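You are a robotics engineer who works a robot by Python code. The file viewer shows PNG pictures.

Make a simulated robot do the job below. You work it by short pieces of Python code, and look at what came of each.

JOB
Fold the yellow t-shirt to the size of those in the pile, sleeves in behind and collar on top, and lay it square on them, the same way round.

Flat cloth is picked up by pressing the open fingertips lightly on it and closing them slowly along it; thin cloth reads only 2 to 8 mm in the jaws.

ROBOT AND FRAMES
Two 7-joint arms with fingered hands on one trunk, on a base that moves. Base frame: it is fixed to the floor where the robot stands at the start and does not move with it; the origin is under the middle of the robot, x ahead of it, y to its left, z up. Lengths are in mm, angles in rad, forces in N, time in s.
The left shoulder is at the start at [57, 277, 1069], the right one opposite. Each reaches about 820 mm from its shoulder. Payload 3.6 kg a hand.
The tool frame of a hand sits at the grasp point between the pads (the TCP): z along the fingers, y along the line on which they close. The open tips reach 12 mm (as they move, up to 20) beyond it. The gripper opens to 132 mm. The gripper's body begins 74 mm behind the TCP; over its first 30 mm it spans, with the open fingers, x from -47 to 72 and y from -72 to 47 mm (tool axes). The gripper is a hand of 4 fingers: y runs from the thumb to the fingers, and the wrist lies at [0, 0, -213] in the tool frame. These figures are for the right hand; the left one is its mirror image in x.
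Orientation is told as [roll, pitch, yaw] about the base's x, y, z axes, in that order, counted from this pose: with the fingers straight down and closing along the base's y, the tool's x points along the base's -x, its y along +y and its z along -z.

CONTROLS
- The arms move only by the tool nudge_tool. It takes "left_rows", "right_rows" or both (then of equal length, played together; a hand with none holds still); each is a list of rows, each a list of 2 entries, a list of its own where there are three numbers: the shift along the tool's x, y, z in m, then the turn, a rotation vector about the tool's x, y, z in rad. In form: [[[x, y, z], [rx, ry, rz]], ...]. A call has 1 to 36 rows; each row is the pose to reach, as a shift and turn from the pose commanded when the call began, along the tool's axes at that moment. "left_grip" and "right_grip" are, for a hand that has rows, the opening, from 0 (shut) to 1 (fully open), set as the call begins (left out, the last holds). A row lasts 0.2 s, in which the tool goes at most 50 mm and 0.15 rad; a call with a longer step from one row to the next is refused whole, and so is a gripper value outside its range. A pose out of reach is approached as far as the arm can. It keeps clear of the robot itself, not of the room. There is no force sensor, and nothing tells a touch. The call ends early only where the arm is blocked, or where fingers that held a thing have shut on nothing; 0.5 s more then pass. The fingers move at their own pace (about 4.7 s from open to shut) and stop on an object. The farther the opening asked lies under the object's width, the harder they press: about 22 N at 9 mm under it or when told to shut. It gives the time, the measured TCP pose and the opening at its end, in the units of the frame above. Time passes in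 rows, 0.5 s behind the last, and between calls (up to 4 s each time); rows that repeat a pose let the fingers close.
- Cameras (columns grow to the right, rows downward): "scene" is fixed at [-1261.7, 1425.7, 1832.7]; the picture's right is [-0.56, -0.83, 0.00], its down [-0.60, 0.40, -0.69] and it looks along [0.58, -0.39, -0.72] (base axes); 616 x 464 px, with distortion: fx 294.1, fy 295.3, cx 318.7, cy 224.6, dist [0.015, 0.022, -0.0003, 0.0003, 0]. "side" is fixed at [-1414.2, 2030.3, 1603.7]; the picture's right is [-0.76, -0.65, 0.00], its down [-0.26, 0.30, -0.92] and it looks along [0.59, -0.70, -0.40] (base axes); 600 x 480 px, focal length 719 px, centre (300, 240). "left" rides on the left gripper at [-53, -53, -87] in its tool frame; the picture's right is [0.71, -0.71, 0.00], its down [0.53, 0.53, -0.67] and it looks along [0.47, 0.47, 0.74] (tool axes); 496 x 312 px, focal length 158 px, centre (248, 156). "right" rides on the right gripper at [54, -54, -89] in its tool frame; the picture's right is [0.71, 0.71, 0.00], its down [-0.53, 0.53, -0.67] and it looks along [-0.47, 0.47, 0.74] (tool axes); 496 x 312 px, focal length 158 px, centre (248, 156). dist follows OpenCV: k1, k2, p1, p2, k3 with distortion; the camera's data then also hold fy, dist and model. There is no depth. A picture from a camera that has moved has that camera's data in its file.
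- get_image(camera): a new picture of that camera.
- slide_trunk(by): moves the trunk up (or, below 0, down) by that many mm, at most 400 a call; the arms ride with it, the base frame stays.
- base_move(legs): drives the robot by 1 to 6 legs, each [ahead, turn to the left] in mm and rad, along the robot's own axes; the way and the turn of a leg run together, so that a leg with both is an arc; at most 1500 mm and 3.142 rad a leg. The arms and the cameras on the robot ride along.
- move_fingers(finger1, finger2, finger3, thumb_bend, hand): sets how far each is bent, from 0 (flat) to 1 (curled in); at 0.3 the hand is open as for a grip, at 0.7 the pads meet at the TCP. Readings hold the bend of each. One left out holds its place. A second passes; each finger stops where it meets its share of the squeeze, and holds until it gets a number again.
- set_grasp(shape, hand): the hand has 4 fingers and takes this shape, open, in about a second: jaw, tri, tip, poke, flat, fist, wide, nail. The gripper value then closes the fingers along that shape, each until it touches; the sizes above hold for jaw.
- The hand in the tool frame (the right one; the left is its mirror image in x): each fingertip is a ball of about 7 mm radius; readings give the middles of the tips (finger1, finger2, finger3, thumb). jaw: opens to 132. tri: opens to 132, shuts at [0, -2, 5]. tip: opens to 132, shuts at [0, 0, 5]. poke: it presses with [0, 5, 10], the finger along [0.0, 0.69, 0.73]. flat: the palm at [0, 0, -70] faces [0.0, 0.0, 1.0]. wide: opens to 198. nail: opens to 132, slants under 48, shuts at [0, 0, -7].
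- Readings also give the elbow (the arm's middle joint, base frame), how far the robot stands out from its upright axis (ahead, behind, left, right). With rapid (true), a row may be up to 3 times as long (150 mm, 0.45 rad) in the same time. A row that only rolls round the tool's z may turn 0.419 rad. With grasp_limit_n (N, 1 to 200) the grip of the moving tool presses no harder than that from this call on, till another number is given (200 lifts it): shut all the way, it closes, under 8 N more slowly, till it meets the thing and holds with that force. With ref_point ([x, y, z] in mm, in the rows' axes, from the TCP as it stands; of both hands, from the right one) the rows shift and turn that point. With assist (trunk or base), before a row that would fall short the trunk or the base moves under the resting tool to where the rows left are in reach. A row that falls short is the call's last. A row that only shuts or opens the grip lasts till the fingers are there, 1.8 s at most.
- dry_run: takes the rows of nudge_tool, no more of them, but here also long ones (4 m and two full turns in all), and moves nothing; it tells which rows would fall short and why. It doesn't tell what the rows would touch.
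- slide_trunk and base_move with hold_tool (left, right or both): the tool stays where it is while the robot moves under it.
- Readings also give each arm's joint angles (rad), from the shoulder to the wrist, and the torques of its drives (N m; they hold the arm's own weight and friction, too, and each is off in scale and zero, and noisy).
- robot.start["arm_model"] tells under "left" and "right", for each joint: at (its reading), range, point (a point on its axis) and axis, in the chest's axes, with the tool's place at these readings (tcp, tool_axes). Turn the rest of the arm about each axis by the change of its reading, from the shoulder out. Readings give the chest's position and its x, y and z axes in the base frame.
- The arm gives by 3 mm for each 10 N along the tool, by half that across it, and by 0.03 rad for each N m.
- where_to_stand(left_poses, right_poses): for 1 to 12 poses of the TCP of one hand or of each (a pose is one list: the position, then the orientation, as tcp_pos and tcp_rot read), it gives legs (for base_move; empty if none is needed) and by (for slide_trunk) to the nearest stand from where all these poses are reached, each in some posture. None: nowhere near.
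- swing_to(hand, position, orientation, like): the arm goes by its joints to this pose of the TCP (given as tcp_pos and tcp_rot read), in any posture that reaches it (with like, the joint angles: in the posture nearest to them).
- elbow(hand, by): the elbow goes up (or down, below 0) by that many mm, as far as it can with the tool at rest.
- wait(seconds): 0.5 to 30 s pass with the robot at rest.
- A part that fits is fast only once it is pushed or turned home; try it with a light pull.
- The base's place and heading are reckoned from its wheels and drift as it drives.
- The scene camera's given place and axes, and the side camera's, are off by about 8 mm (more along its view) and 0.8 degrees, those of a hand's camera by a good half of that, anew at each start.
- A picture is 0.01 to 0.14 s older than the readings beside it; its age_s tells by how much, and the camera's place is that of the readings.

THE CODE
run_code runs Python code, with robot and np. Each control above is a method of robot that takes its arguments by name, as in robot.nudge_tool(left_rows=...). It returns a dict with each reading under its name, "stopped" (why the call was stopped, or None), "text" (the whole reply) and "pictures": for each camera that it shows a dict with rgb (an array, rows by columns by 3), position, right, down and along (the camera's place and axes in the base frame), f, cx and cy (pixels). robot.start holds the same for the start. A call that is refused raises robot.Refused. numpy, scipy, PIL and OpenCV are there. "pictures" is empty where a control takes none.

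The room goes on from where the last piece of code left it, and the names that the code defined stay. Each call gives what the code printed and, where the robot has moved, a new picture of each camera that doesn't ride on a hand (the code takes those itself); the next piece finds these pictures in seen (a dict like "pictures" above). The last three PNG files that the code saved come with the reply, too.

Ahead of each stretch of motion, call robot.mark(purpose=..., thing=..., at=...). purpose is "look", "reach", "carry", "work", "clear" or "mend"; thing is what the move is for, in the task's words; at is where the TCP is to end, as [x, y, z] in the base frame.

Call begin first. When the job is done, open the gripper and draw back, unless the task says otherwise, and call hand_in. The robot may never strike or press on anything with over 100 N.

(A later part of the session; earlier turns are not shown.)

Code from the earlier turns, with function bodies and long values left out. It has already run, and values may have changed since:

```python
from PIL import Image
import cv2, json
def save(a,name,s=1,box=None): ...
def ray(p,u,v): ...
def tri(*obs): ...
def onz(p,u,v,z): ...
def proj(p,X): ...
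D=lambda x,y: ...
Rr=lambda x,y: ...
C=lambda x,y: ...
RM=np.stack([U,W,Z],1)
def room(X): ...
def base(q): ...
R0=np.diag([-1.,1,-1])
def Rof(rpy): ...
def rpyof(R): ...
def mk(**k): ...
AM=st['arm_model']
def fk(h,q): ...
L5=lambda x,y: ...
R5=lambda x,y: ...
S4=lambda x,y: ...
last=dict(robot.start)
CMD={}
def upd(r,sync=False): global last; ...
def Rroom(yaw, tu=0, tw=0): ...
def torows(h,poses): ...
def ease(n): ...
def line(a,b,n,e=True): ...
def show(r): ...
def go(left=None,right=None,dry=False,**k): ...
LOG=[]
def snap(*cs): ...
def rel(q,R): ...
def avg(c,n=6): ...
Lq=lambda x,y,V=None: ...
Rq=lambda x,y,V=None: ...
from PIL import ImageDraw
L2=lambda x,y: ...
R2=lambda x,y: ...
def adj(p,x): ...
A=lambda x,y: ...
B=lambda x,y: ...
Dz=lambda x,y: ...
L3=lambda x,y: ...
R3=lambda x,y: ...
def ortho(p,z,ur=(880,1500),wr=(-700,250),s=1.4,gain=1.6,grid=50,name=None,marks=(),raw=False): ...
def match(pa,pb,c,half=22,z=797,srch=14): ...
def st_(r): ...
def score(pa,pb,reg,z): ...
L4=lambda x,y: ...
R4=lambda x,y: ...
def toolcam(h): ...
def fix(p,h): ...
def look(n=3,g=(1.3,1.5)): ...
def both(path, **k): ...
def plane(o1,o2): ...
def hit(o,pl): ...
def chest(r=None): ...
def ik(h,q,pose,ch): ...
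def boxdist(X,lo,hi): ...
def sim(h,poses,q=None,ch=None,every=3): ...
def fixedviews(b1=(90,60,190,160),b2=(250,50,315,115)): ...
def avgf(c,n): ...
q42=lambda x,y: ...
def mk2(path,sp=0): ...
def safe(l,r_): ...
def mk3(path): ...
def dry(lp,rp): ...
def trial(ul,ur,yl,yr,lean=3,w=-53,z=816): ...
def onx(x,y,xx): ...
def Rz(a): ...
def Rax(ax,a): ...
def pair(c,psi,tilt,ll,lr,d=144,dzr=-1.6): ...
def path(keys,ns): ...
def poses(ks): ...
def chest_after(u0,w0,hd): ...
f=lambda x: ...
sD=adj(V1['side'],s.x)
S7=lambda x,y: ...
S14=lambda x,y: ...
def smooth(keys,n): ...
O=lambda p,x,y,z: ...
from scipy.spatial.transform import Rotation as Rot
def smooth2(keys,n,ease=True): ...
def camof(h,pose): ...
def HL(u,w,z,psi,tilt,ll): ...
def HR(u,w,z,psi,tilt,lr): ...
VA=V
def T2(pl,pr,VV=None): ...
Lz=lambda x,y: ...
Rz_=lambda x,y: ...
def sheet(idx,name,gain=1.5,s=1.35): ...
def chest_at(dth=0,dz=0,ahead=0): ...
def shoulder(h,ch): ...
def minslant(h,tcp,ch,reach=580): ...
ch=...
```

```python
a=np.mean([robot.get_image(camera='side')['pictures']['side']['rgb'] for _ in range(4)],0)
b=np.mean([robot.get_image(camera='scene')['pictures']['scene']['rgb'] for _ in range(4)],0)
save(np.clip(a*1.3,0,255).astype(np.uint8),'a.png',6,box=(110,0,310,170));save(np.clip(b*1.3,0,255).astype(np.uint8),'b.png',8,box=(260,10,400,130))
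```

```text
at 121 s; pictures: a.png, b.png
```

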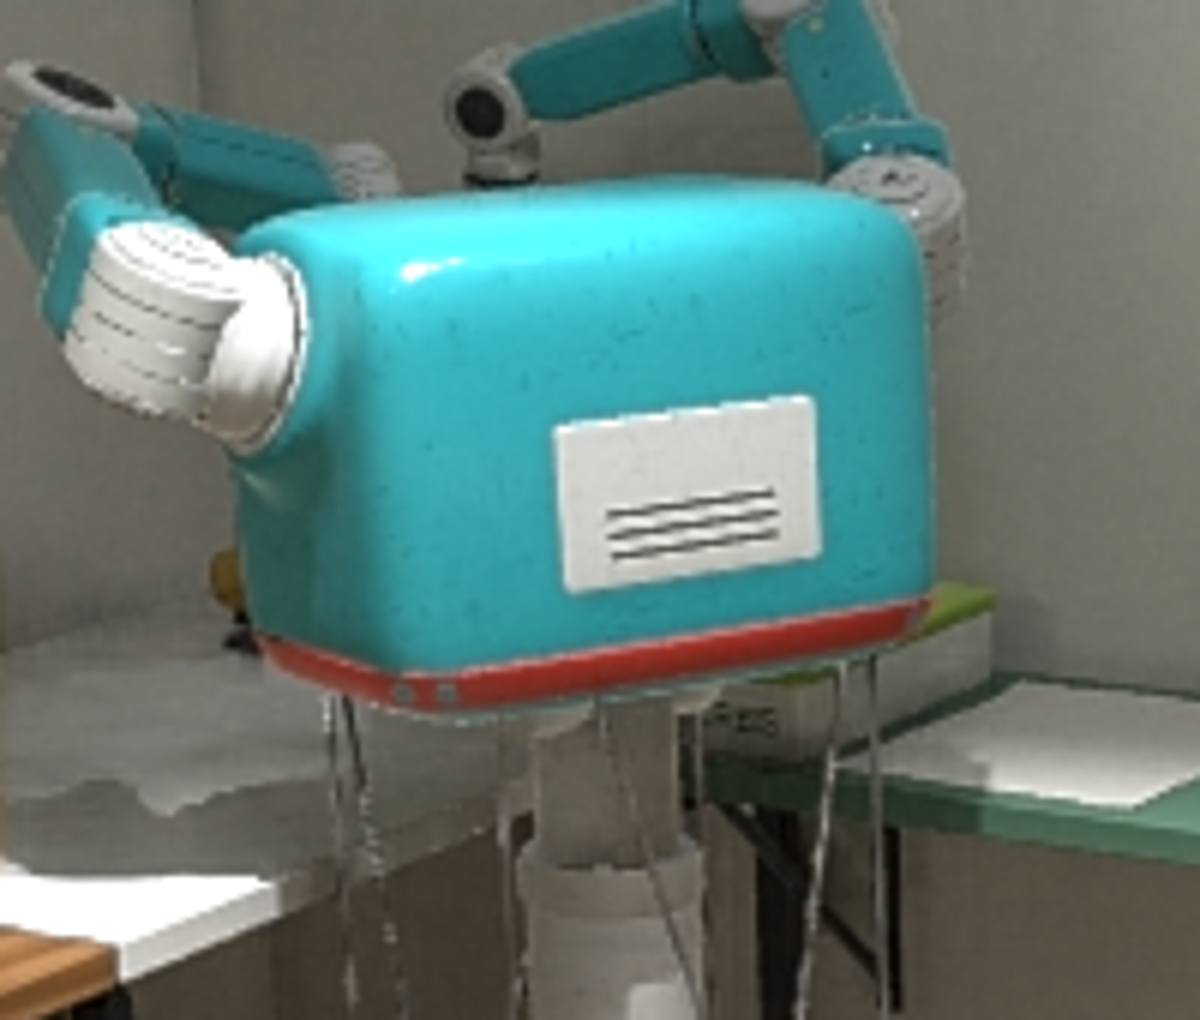

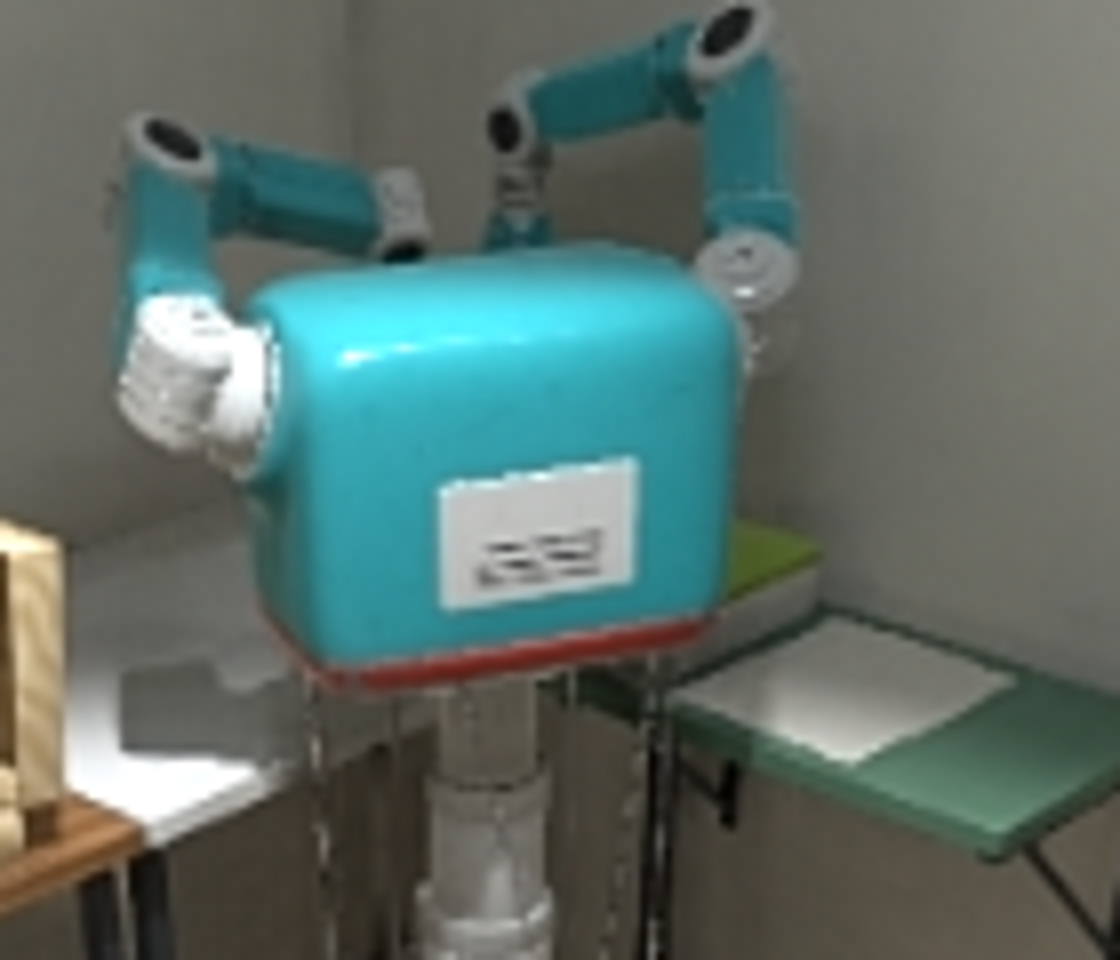

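```python
for z in (920,940,960,980):print(z,room(onz(sD,180,120,z)).round(),room(onz(sD,110+275/6,668/6,z)).round(),room(onz(sD,110+915/6,638/6,z)).round())
def HP(c,az,sl,yaw):
    """TCP c (room); fingers slanted sl deg toward azimuth az; yaw: direction (deg, room) of tool y before slanting (0: +w)"""
    ax=[np.sin(np.radians(az)),-np.cos(np.radians(az)),0]
    return (base(np.array(c,float)),RM@Rax(ax,sl)@Rz(yaw)@R0)
def desc(h,P):
    s=1 if h=='right' else -1
    d=lambda v:(room(P[0]+P[1]@np.array(v,float))).round()
    print(h,'z',(RM.T@P[1][:,2]).round(2),'cam',d([54*s,-54,-88]),'wrist',d([0,0,-213]),'tips30',[d(v).tolist() for v in ([30*s,0,5],[0,30,5],[-30*s,0,5],[0,-30,5])])
ch=chest_at(0,-50)
for yaw in (-100,-10,80):
    P_=HP([1287,-440,870],-55,48,yaw);desc('left',P_)
    q=np.array(last['left_joint angles']);sim('left',line(CMD['left'],P_,12),q,ch,every=12)
for yaw in (-157,-112,-67):
    P_=HP([1275,-635,870],-24,36,yaw);desc('right',P_)
    q=np.array(last['right_joint angles']);sim('right',line(CMD['right'],P_,12),q,ch,every=12)
```

```text
920 [758.  62. 920.] [928. -11. 920.] [ 586. -286.  920.]
940 [710. 128. 940.] [876.  56. 940.] [ 544. -211.  940.]
960 [662. 193. 960.] [823. 124. 960.] [ 501. -135.  960.]
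980 [615. 259. 980.] [770. 192. 980.] [458. -59. 980.]
left z [ 0.43 -0.61 -0.67] cam [1187. -430.  929.] wrist [1196. -310. 1012.] tips30 [[1280.0, -467.0, 882.0], [1315.0, -442.0, 882.0], [1298.0, -419.0, 851.0], [1264.0, -444.0, 851.0]]
left 11 q [ 1.7   0.18 -1.94  0.87 -1.79  0.42 -1.39] minmargin 0.58 j2 err 0.000 elbow [1111.  -58. 1126.] wrist [1196. -310. 1012.] lid 307
left z [ 0.43 -0.61 -0.67] cam [1279. -428.  986.] wrist [1196. -310. 1012.] tips30 [[1315.0, -442.0, 882.0], [1298.0, -419.0, 851.0], [1264.0, -444.0, 851.0], [1280.0, -467.0, 882.0]]
left 11 q [ 1.58  0.21 -1.66  0.87 -1.99  0.55  0.08] minmargin 0.61 j2 err 0.000 elbow [1120.  -45. 1098.] wrist [1196. -310. 1012.] lid 290
left z [ 0.43 -0.61 -0.67] cam [1312. -343.  929.] wrist [1196. -310. 1012.] tips30 [[1298.0, -419.0, 851.0], [1264.0, -444.0, 851.0], [1280.0, -467.0, 882.0], [1315.0, -442.0, 882.0]]
left 11 q [ 1.45  0.2  -1.36  0.87 -2.19  0.68  1.52] minmargin 0.60 j2 err 0.000 elbow [1121.  -36. 1064.] wrist [1196. -310. 1012.] lid 281
right z [ 0.54 -0.24 -0.81] cam [1257. -543.  940.] wrist [1161. -584. 1042.] tips30 [[1302.0, -623.0, 878.0], [1286.0, -662.0, 879.0], [1254.0, -650.0, 854.0], [1270.0, -610.0, 853.0]]
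right 11 q [ 1.61  0.48 -2.03  0.62  1.99 -0.62  1.19] minmargin 0.54 j3 err 0.000 elbow [ 890. -519. 1124.] wrist [1161. -584. 1042.] lid 766
right z [ 0.54 -0.24 -0.81] cam [1208. -548.  908.] wrist [1161. -584. 1042.] tips30 [[1289.0, -608.0, 865.0], [1300.0, -645.0, 884.0], [1266.0, -664.0, 867.0], [1255.0, -627.0, 848.0]]
right 11 q [ 1.59  0.49 -1.94  0.62  1.88 -0.65  0.42] minmargin 0.59 j4 err 0.000 elbow [ 888. -523. 1120.] wrist [1161. -584. 1042.] lid 769
right z [ 0.54 -0.24 -0.81] cam [1170. -591.  896.] wrist [1161. -584. 1042.] tips30 [[1270.0, -610.0, 853.0], [1302.0, -623.0, 878.0], [1286.0, -662.0, 879.0], [1254.0, -650.0, 854.0]]
right 11 q [ 1.57  0.5  -1.87  0.62  1.81 -0.67 -0.36] minmargin 0.59 j4 err 0.000 elbow [ 887. -525. 1116.] wrist [1161. -584. 1042.] lid 771
at 121 s; pictures: none, as the robot has not moved
```

```python
ch=chest_at(0,-50)
LP=HP([1262,-400,915],-55,48,80);RP=HP([1250,-612,935],-24,37,-202)
desc('left',LP);desc('right',RP)
a0=(CMD['left'][0]-[0,0,50],CMD['left'][1]);b0=(CMD['right'][0]-[0,0,50],CMD['right'][1])
l=line(a0,LP,18);r_=line(b0,RP,18)
sim('left',l,None,ch,every=6);sim('right',r_,None,ch,every=3)
for i in (2,5,8,11,14):desc('right',r_[i])
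print(last['right_fingertips'],last['right_bend'],last['left_fingertips'],last['left_bend'])
```

```text
left z [ 0.43 -0.61 -0.67] cam [1287. -303.  974.] wrist [1171. -270. 1058.] tips30 [[1273.0, -379.0, 896.0], [1239.0, -404.0, 896.0], [1255.0, -427.0, 927.0], [1290.0, -402.0, 927.0]]
right z [ 0.55 -0.24 -0.8 ] cam [1262. -556. 1037.] wrist [1133. -560. 1105.] tips30 [[1275.0, -622.0, 949.0], [1241.0, -641.0, 932.0], [1230.0, -604.0, 913.0], [1264.0, -586.0, 930.0]]
left 5 q [ 1.76  0.31 -1.55  1.32 -2.11  0.93  0.81] minmargin 0.71 j2 err 0.000 elbow [1126.  -34. 1167.] wrist [1095. -316. 1109.] lid 292
left 11 q [ 1.58  0.38 -1.42  1.31 -2.22  0.9   1.34] minmargin 0.64 j5 err 0.000 elbow [1148.   -3. 1121.] wrist [1141. -290. 1080.] lid 251
left 17 q [ 1.45  0.41 -1.31  1.29 -2.3   0.87  1.7 ] minmargin 0.57 j5 err 0.000 elbow [1155.   17. 1084.] wrist [1171. -270. 1058.] lid 228
right 2 q [ 1.91  0.86 -1.98  1.25  2.   -1.1   0.43] minmargin 0.58 j3 err 0.000 elbow [ 815. -573. 1244.] wrist [1096. -568. 1173.] lid 819
right 5 q [ 1.89  0.85 -1.99  1.2   2.03 -0.99  0.71] minmargin 0.58 j3 err 0.000 elbow [ 820. -573. 1235.] wrist [1100. -579. 1164.] lid 828
right 8 q [ 1.87  0.82 -2.02  1.17  2.05 -0.85  1.09] minmargin 0.54 j3 err 0.000 elbow [ 826. -570. 1229.] wrist [1104. -583. 1149.] lid 829
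right 11 q [ 1.87  0.77 -2.1   1.14  2.03 -0.7   1.51] minmargin 0.47 j3 err 0.000 elbow [ 838. -560. 1225.] wrist [1112. -579. 1131.] lid 819
right 14 q [ 1.89  0.69 -2.2   1.09  2.01 -0.58  1.93] minmargin 0.37 j3 err 0.000 elbow [ 854. -544. 1222.] wrist [1122. -569. 1116.] lid 803
right 17 q [ 1.89  0.61 -2.28  1.04  2.   -0.52  2.23] minmargin 0.28 j3 err 0.000 elbow [ 868. -527. 1218.] wrist [1133. -560. 1105.] lid 786
right z [ 0.19 -0.12 -0.97] cam [1083. -518. 1036.] wrist [1096. -568. 1174.] tips30 [[1145.0, -566.0, 959.0], [1165.0, -603.0, 967.0], [1128.0, -624.0, 963.0], [1108.0, -588.0, 955.0]]
right z [ 0.27 -0.09 -0.96] cam [1121. -516. 1033.] wrist [1100. -579. 1164.] tips30 [[1176.0, -573.0, 957.0], [1184.0, -615.0, 963.0], [1143.0, -623.0, 952.0], [1136.0, -582.0, 946.0]]
right z [ 0.38 -0.09 -0.92] cam [1166. -519. 1032.] wrist [1104. -583. 1149.] tips30 [[1210.0, -585.0, 956.0], [1202.0, -627.0, 956.0], [1164.0, -620.0, 940.0], [1172.0, -578.0, 939.0]]
right z [ 0.47 -0.13 -0.87] cam [1209. -530. 1034.] wrist [1112. -579. 1131.] tips30 [[1240.0, -600.0, 954.0], [1218.0, -636.0, 948.0], [1188.0, -614.0, 928.0], [1209.0, -578.0, 934.0]]
right z [ 0.53 -0.19 -0.83] cam [1242. -544. 1036.] wrist [1122. -569. 1116.] tips30 [[1262.0, -613.0, 952.0], [1232.0, -640.0, 938.0], [1212.0, -608.0, 919.0], [1242.0, -581.0, 932.0]]
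[[26.9, 0.1, 5.0], [-0.1, 26.7, 4.4], [-26.8, 0.5, 5.5], [-0.2, -27.0, 5.0]] [0.58, 0.58, 0.58, 0.58] [[-52.9, -0.3, 4.8], [-0.8, 52.9, 5.3], [53.3, -0.6, 5.5], [-0.2, -52.8, 5.8]] [0.42, 0.42, 0.42, 0.43]
at 121 s; pictures: none, as the robot has not moved
```

```python
robot.mark(purpose='mend',thing='yellow t-shirt: its shoulders, to open it and narrow the side folds',at=[float(x) for x in LP[0]])
r=robot.slide_trunk(by=-50);upd(r,sync=True);show(r)
RP=HP([1250,-612,940],-24,36,-170)
l=line(CMD['left'],LP,16);r_=line(CMD['right'],RP,16)
if safe(l,r_):
    r=go(l,r_,left_grip=0.5,right_grip=0.33)
    V=look(4,g=(1.9,1.9))
```

```text
t 122.5 stopped None
left [1159.7 -449.7  981.6] cmd [1159.7 -449.7  981.6] rot [-32.  -35.   -1.9] w 90.9 elbow [1120.1  -51.2 1158.9] q [ 1.77  0.25 -1.41  1.34 -2.17  1.1   0.33]
right [1120.  -592.2  971.2] cmd [1120.  -592.2  971.2] rot [  8.1  -9.1 -93.2] w 39.8 elbow [ 808.7 -611.5 1148.9] q [ 1.52  0.9  -1.18  1.33  1.44 -1.6   0.32]
every row is in reach
t 126.2 stopped None
left [1262.  -400.5  912.9] cmd [1262. -400.  915.] rot [-37.9  32.   68.8] w 65.1 elbow [1149.9   18.9 1035.9] q [ 1.3   0.35 -1.05  1.31 -2.43  1.01  1.55]
right [1250.1 -611.9  938.7] cmd [1250. -612.  940.] rot [  22.    29.2 -164.4] w 43.3 elbow [ 846.7 -579.7 1095. ] q [ 1.39  0.69 -1.06  1.06  1.05 -1.13  1.64]
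at 126 s; pictures: scene, side, l.png, r.png
```

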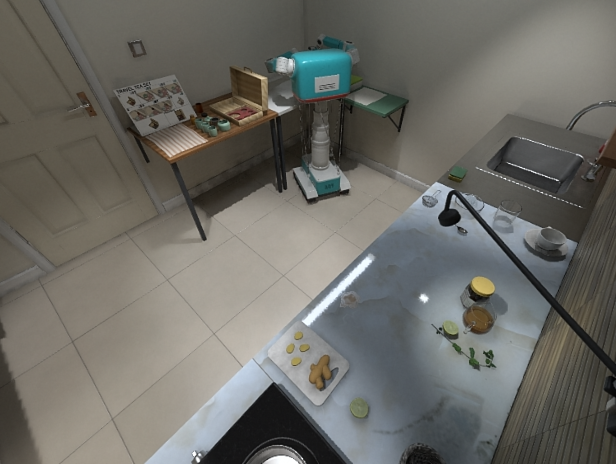

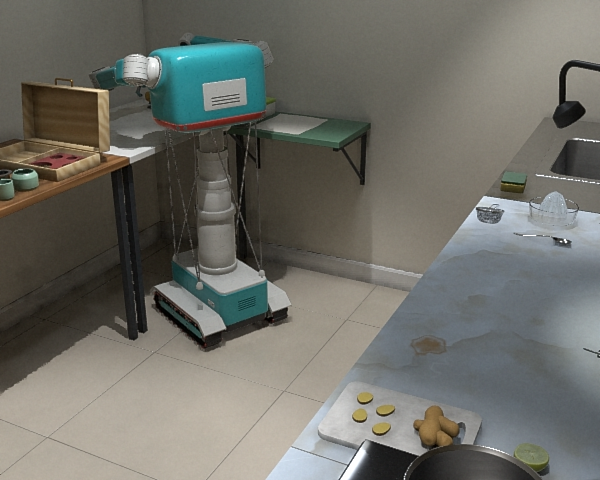

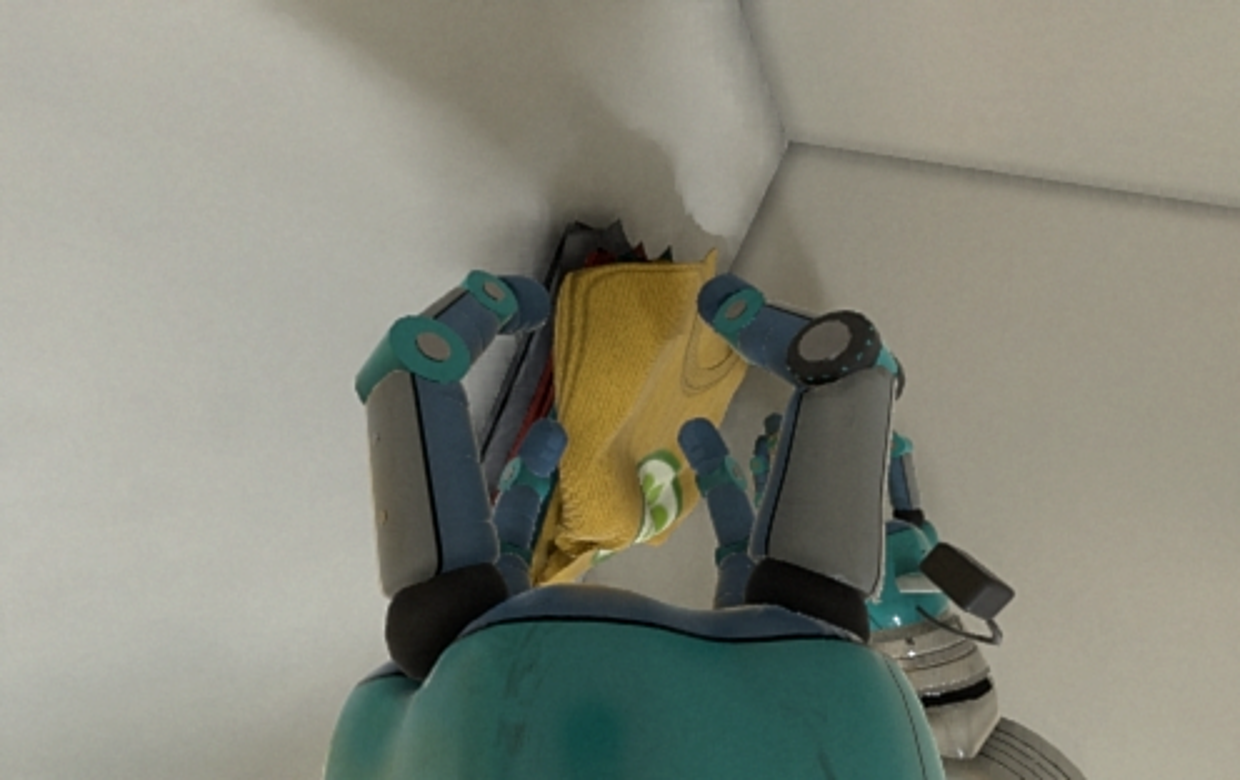

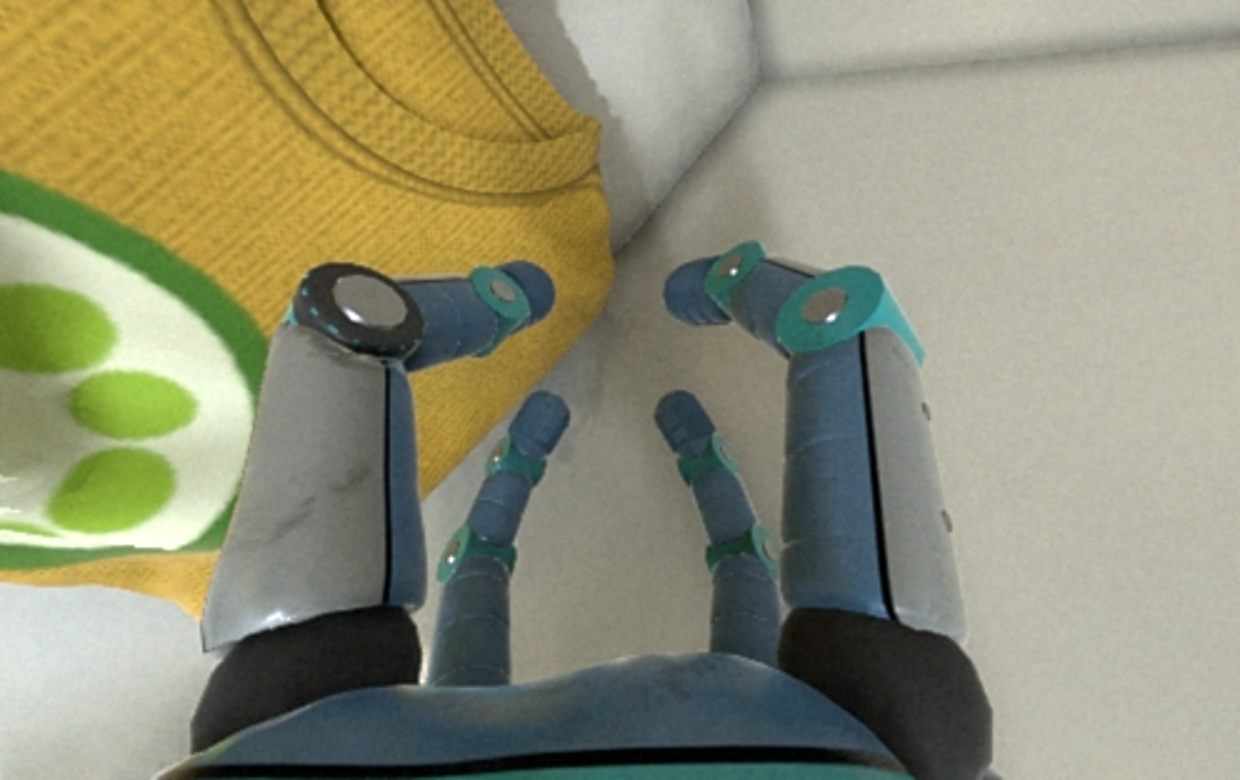

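```python
V=look(10,g=(1.9,1.9));VB=V
p=V['left'];print(room(p['position']),room(V['right']['position']))
im=np.clip(p['rgb']*2.0,0,255).astype(np.uint8)[70:250,185:325]
save(np.ascontiguousarray(np.rot90(im,1)),'l.png',7)
ortho(V['right'],868,ur=(1040,1400),wr=(-700,-380),s=2.8,gain=2.0,grid=50,name='o.png')
a=np.mean([robot.get_image(camera='side')['pictures']['side']['rgb'] for _ in range(6)],0)
save(np.clip(a*1.9,0,255).astype(np.uint8),'side.png',16,box=(120,75,175,120))
```

```text
[1290.5 -298.1  972.9] [1246.3 -537.7 1012.4]
at 126 s; pictures: l.png, o.png, side.png
```

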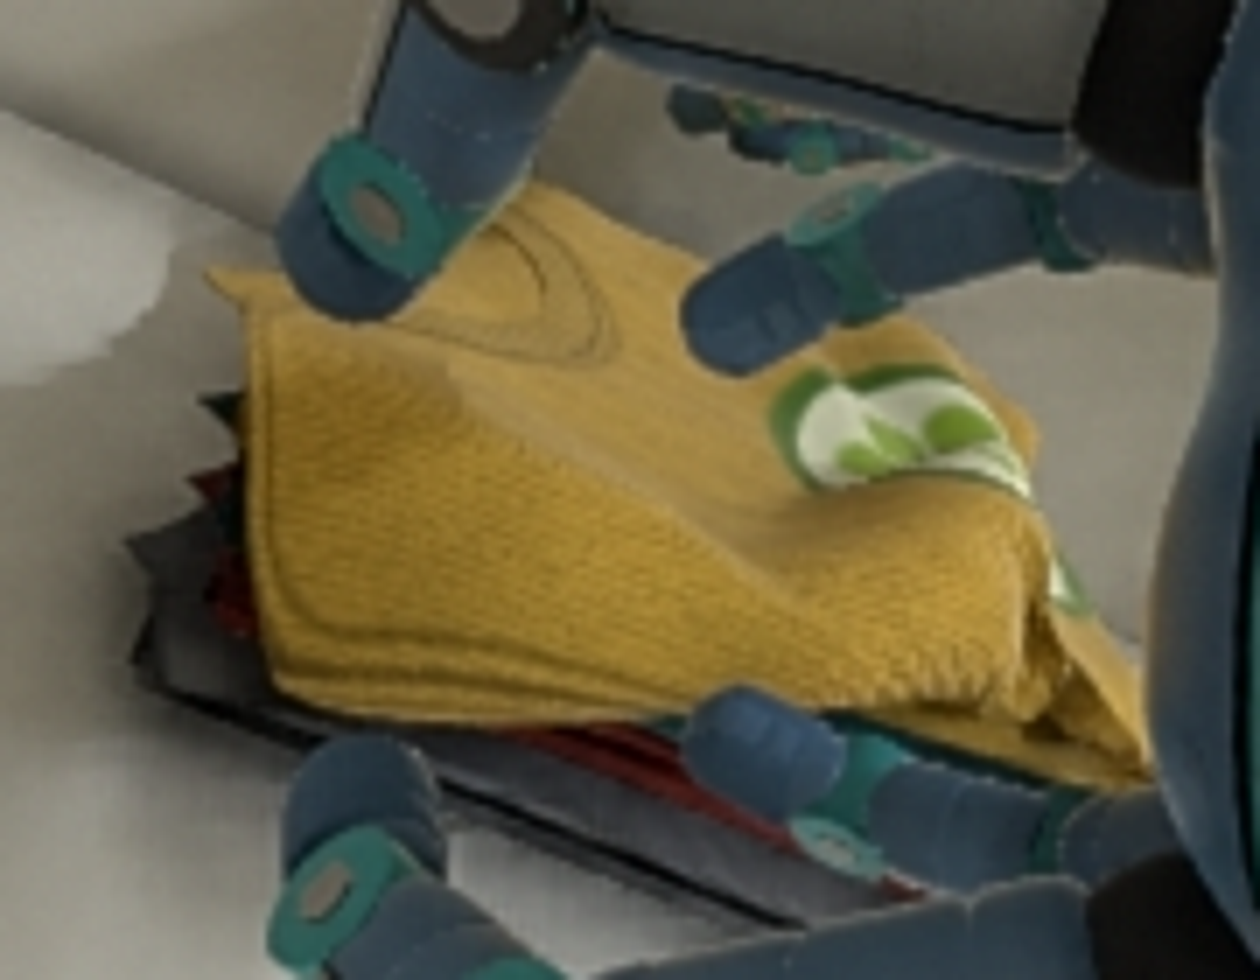

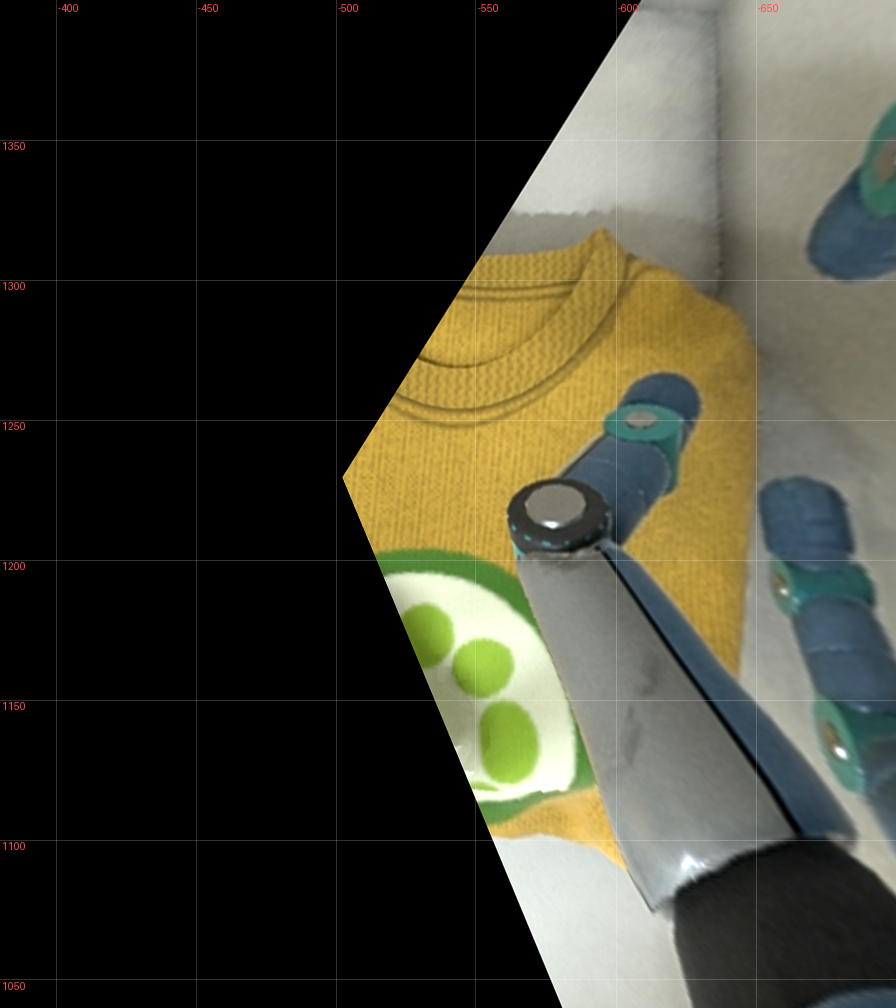

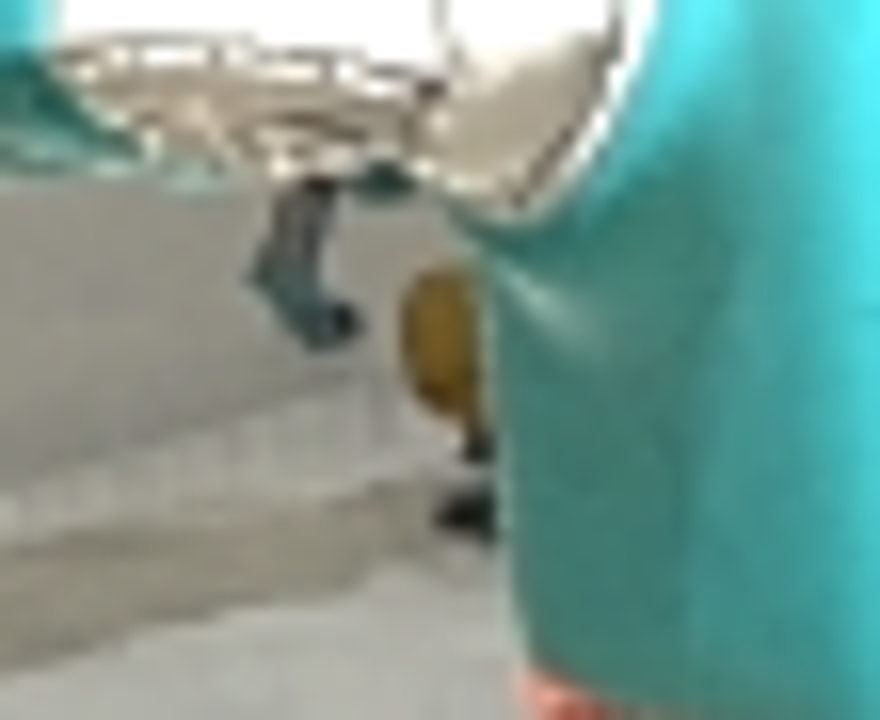

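```python
def notshirt(p):
    hsv=cv2.cvtColor(np.clip(p['rgb'],0,255).astype(np.uint8),cv2.COLOR_RGB2HSV).astype(float)
    H,S_,Vv=hsv[...,0]*2,hsv[...,1]/255,hsv[...,2]
    yel=(H>25)&(H<60)&(S_>0.38)
    bg=((S_<0.25)&(Vv>55))
    return yel,bg
views=[VA['left'],VA['right'],VB['left'],VB['right'],LOG[29]['left']]
def section(u,name=None):
    ws=np.arange(-390,-700,-1.);zs=np.arange(920,800,-1.);Wg,Zg=np.meshgrid(ws,zs);X=base(np.stack([np.full_like(Wg,u),Wg,Zg],-1))
    out=[]
    for p in views[:4]:
        uv=proj(p,X).astype(np.float32);im=cv2.remap(np.clip(p['rgb']*1.8,0,255).astype(np.uint8),uv[...,0]-.5,uv[...,1]-.5,cv2.INTER_LINEAR);out.append(im)
    return out
rows=[]
for u in (1285,1250):
    o=section(u);ims=[]
    for im in o:
        I=Image.fromarray(im).resize((620,240),Image.BICUBIC);d=ImageDraw.Draw(I,'RGBA')
        for w in range(-400,-700,-50):d.line([((-390-w)*2,0),((-390-w)*2,240)],fill=(255,0,0,90));d.text(((-390-w)*2+2,2),str(w),fill=(255,0,0,255))
        for z in (900,875,850,825):d.line([(0,(920-z)*2),(620,(920-z)*2)],fill=(255,0,0,90));d.text((2,(920-z)*2),str(z),fill=(255,0,0,255))
        ims.append(np.array(I))
    rows.append(np.vstack(ims))
save(np.hstack(rows),'a.png')
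p=VB['left']
for n,(x,y) in dict(seamcorner=(285,625),bottomfar=(280,690),topfar=(250,310),tip=(205,270),bottommid=(500,725),pocket=(1040,730),hemedge=(900,745)).items():
    px=(325-y/7,70+x/7);print(n,[room(onz(p,*px,z)).round().tolist() for z in (835,850,865,880)])
```

```text
seamcorner [[1288.0, -458.0, 835.0], [1288.0, -440.0, 850.0], [1289.0, -423.0, 865.0], [1289.0, -406.0, 880.0]]
bottomfar [[1285.0, -442.0, 835.0], [1285.0, -426.0, 850.0], [1286.0, -410.0, 865.0], [1287.0, -395.0, 880.0]]
topfar [[1326.0, -567.0, 835.0], [1322.0, -538.0, 850.0], [1318.0, -508.0, 865.0], [1314.0, -479.0, 880.0]]
tip [[1341.0, -577.0, 835.0], [1336.0, -547.0, 850.0], [1330.0, -517.0, 865.0], [1324.0, -486.0, 880.0]]
bottommid [[1245.0, -453.0, 835.0], [1250.0, -436.0, 850.0], [1255.0, -419.0, 865.0], [1260.0, -402.0, 880.0]]
pocket [[1087.0, -529.0, 835.0], [1109.0, -504.0, 850.0], [1132.0, -479.0, 865.0], [1154.0, -454.0, 880.0]]
hemedge [[1143.0, -496.0, 835.0], [1159.0, -475.0, 850.0], [1175.0, -453.0, 865.0], [1191.0, -432.0, 880.0]]
at 126 s; pictures: a.png
```

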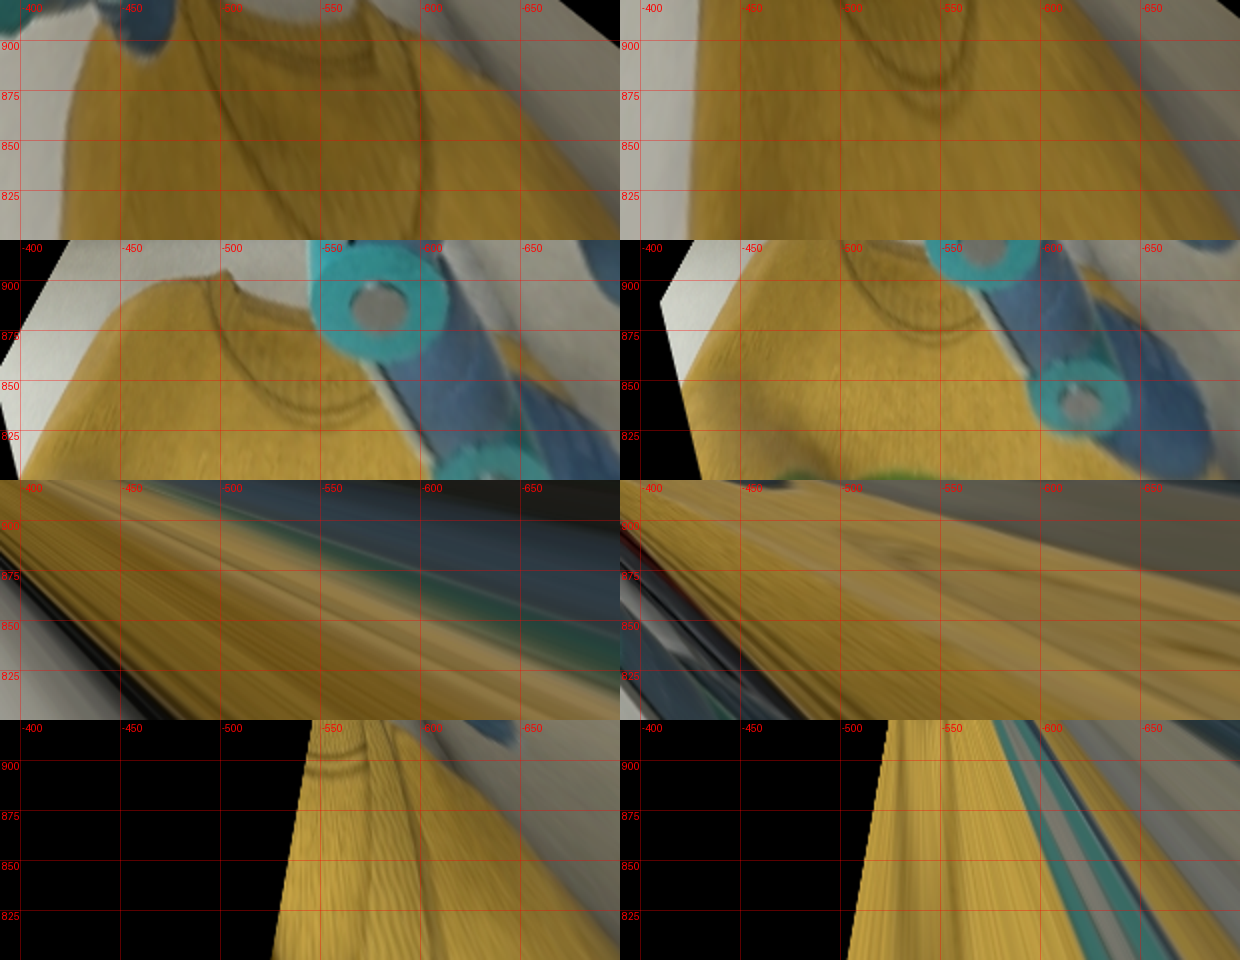

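```python
for z in (860,870,880):print(room(onz(VB['left'],325-185/7,70+535/7,z)).round())
def tips(h,P,r):
    s=1 if h=='right' else -1
    return np.array([room(P[0]+P[1]@np.array(v,float)) for v in ([r*s,0,5],[0,r,5],[-r*s,0,5],[0,-r,5])]).round()
for yaw in (54,106):
    P_=HP([1281,-447,875],-55,48,yaw);print(yaw,tips('left',P_,39.5).tolist());desc('left',P_)
LG=HP([1281,-447,875],-55,48,54)
l=line(CMD['left'],LG,8);sim('left',l,every=8)
print(robot.dry_run(left_rows=torows('left',l))['text'][:200])
```

```text
[1266. -698.  860.]
[1268. -663.  870.]
[1270. -627.  880.]
54 [[1309.0, -422.0, 862.0], [1258.0, -437.0, 844.0], [1258.0, -478.0, 881.0], [1308.0, -463.0, 899.0]]
left z [ 0.43 -0.61 -0.67] cam [1313. -372.  959.] wrist [1190. -317. 1018.] tips30 [[1303.0, -428.0, 864.0], [1264.0, -440.0, 851.0], [1264.0, -472.0, 879.0], [1302.0, -460.0, 893.0]]
106 [[1279.0, -422.0, 844.0], [1248.0, -464.0, 862.0], [1287.0, -478.0, 899.0], [1319.0, -436.0, 881.0]]
left z [ 0.43 -0.61 -0.67] cam [1287. -336.  909.] wrist [1190. -317. 1018.] tips30 [[1280.0, -429.0, 851.0], [1256.0, -461.0, 864.0], [1286.0, -471.0, 893.0], [1310.0, -439.0, 879.0]]
left 7 q [ 1.4   0.18 -1.2   0.9  -2.31  0.77  1.02] minmargin 0.55 j5 err 0.000 elbow [1120.  -38. 1047.] wrist [1190. -317. 1018.] lid 283
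every row is in reach
left fingertips at the last pose, as now bent (base frame): [[1372.0, -93.0, 860.0], [1327.0, -120.0, 842.0], [1337.0, -160.0, 879.0], [1382.0, -133.0, 898.0]]
at 126 s; pictures: scene, side
```

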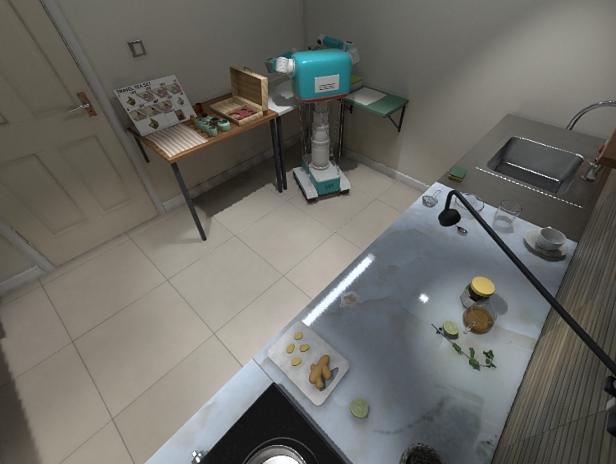

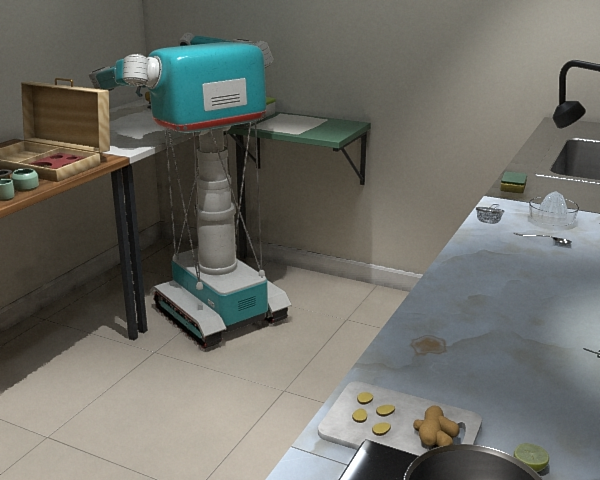

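```python
LG=HP([1281,-447,877],-55,48,54)
robot.mark(purpose='mend',thing='yellow t-shirt: left shoulder of the top half',at=[float(x) for x in LG[0]])
r=go(line(CMD['left'],LG,7),None)
V=look(3,g=(1.9,1.9))
```

```text
t 127.9 stopped None
left [1280.7 -447.2  875.9] cmd [1281. -447.  877.] rot [-46.5  14.1  47.8] w 65.5 elbow [1121.8  -36.2 1047. ] q [ 1.4   0.18 -1.19  0.91 -2.33  0.78  1.03]
right [1250.1 -612.   939. ] cmd [1250. -612.  940.] rot [  22.1   29.2 -164.3] w 43.3 elbow [ 846.7 -579.7 1095. ] q [ 1.39  0.69 -1.06  1.06  1.05 -1.13  1.64]
at 128 s; pictures: scene, side, l.png, r.png
```

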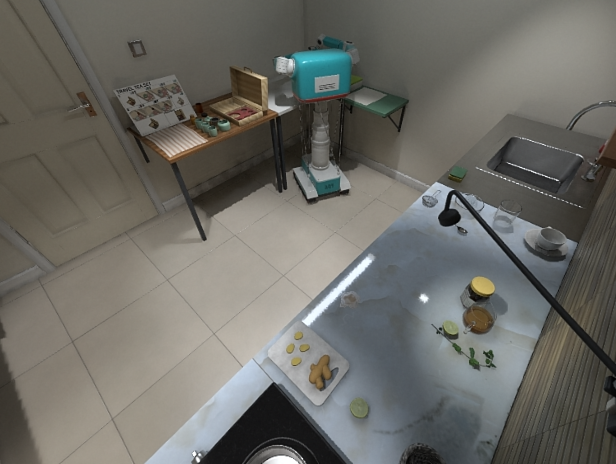

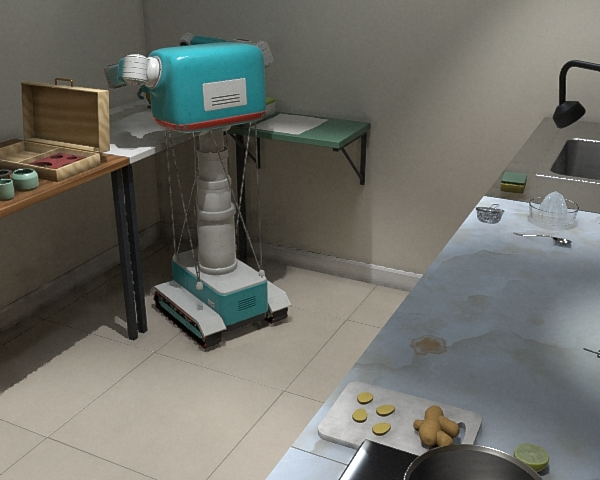

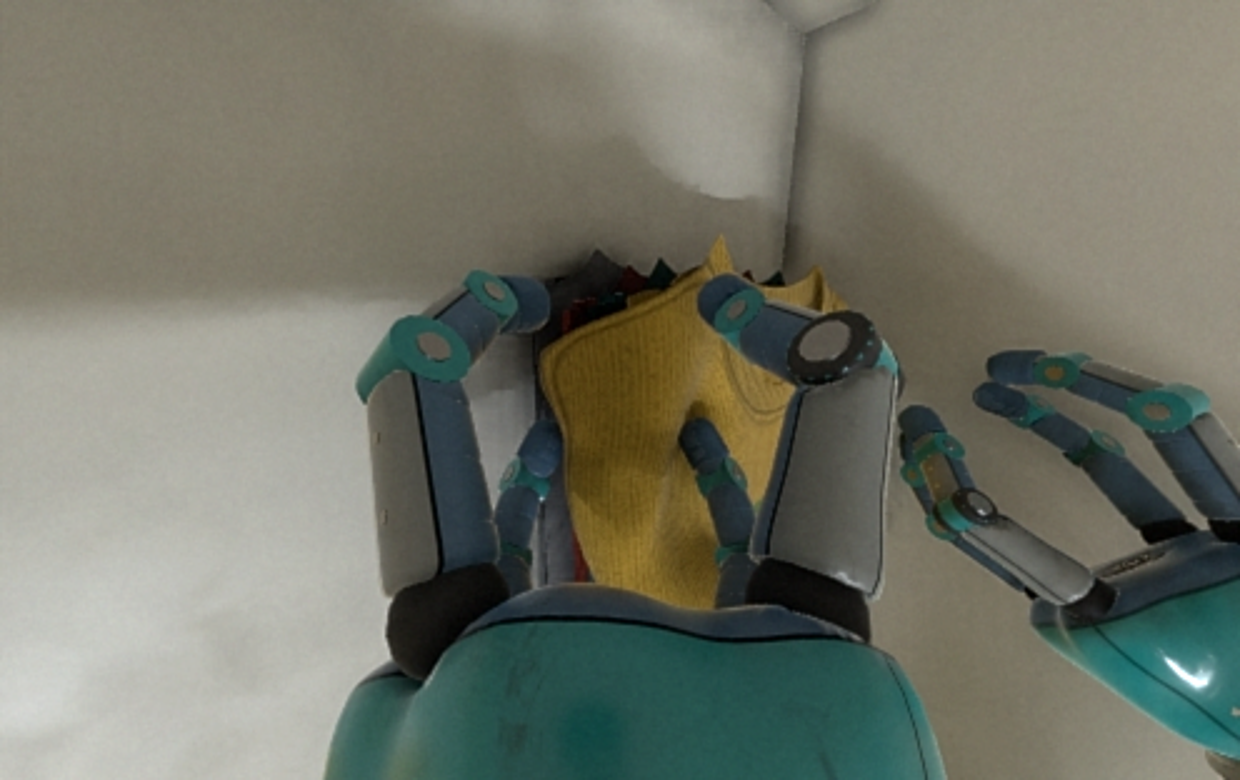

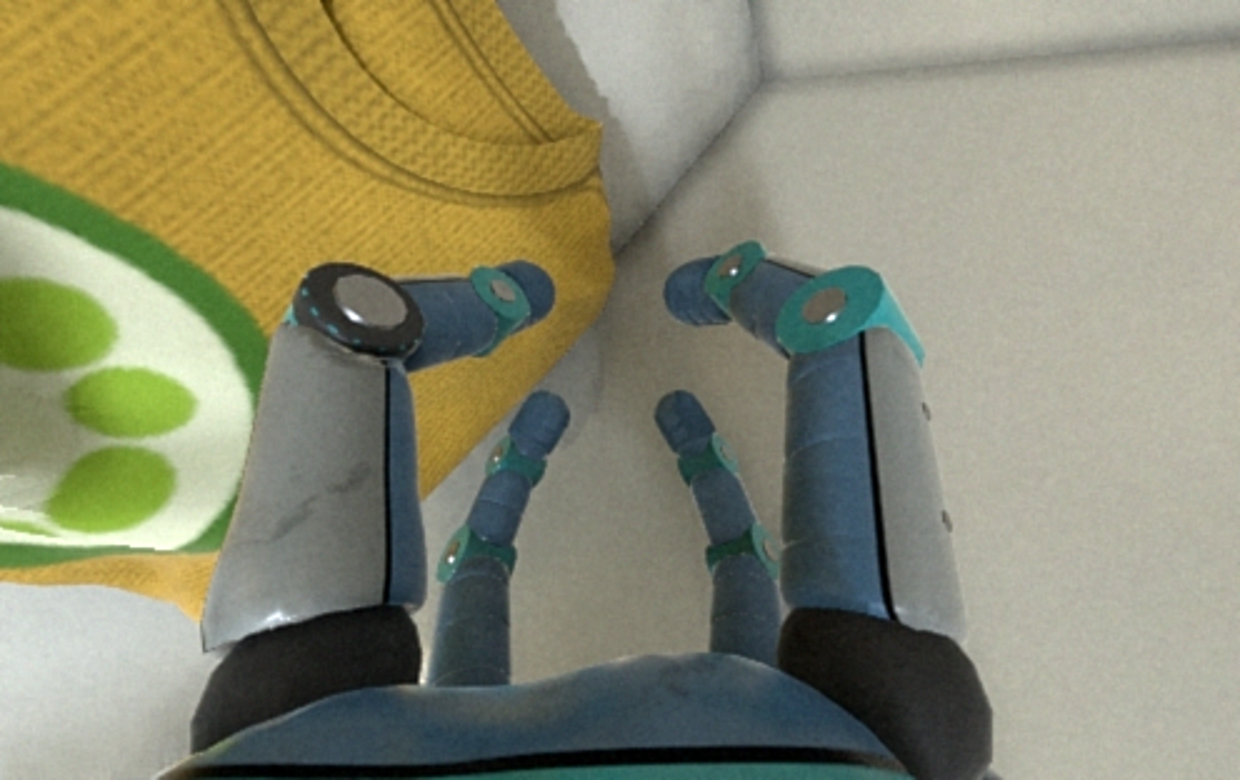

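```python
LG2=HP([1278,-452,870],-55,48,54)
r=go(line(CMD['left'],LG2,12),None,left_grip=0.0)
print(r['left_fingertips'],r['left_bend'])
V=look(3,g=(1.9,1.9))
```

```text
t 132.8 stopped None
left [1280.  -450.2  875.6] cmd [1278. -452.  870.] rot [-47.1  14.2  48.2] w 9.0 elbow [1118.6  -40.5 1045.9] q [ 1.4   0.16 -1.19  0.89 -2.34  0.77  1.04]
right [1249.7 -610.9  940.1] cmd [1250. -612.  940.] rot [  22.2   29.2 -164.2] w 43.3 elbow [ 846.7 -579.7 1095. ] q [ 1.39  0.69 -1.06  1.06  1.05 -1.13  1.63]
[[-10.8, 0.2, 6.0], [0.2, 13.1, 0.7], [14.0, -0.2, 2.2], [0.7, -7.3, 6.1]] [0.67, 0.69, 0.68, 0.7]
at 133 s; pictures: scene, side, l.png, r.png
```

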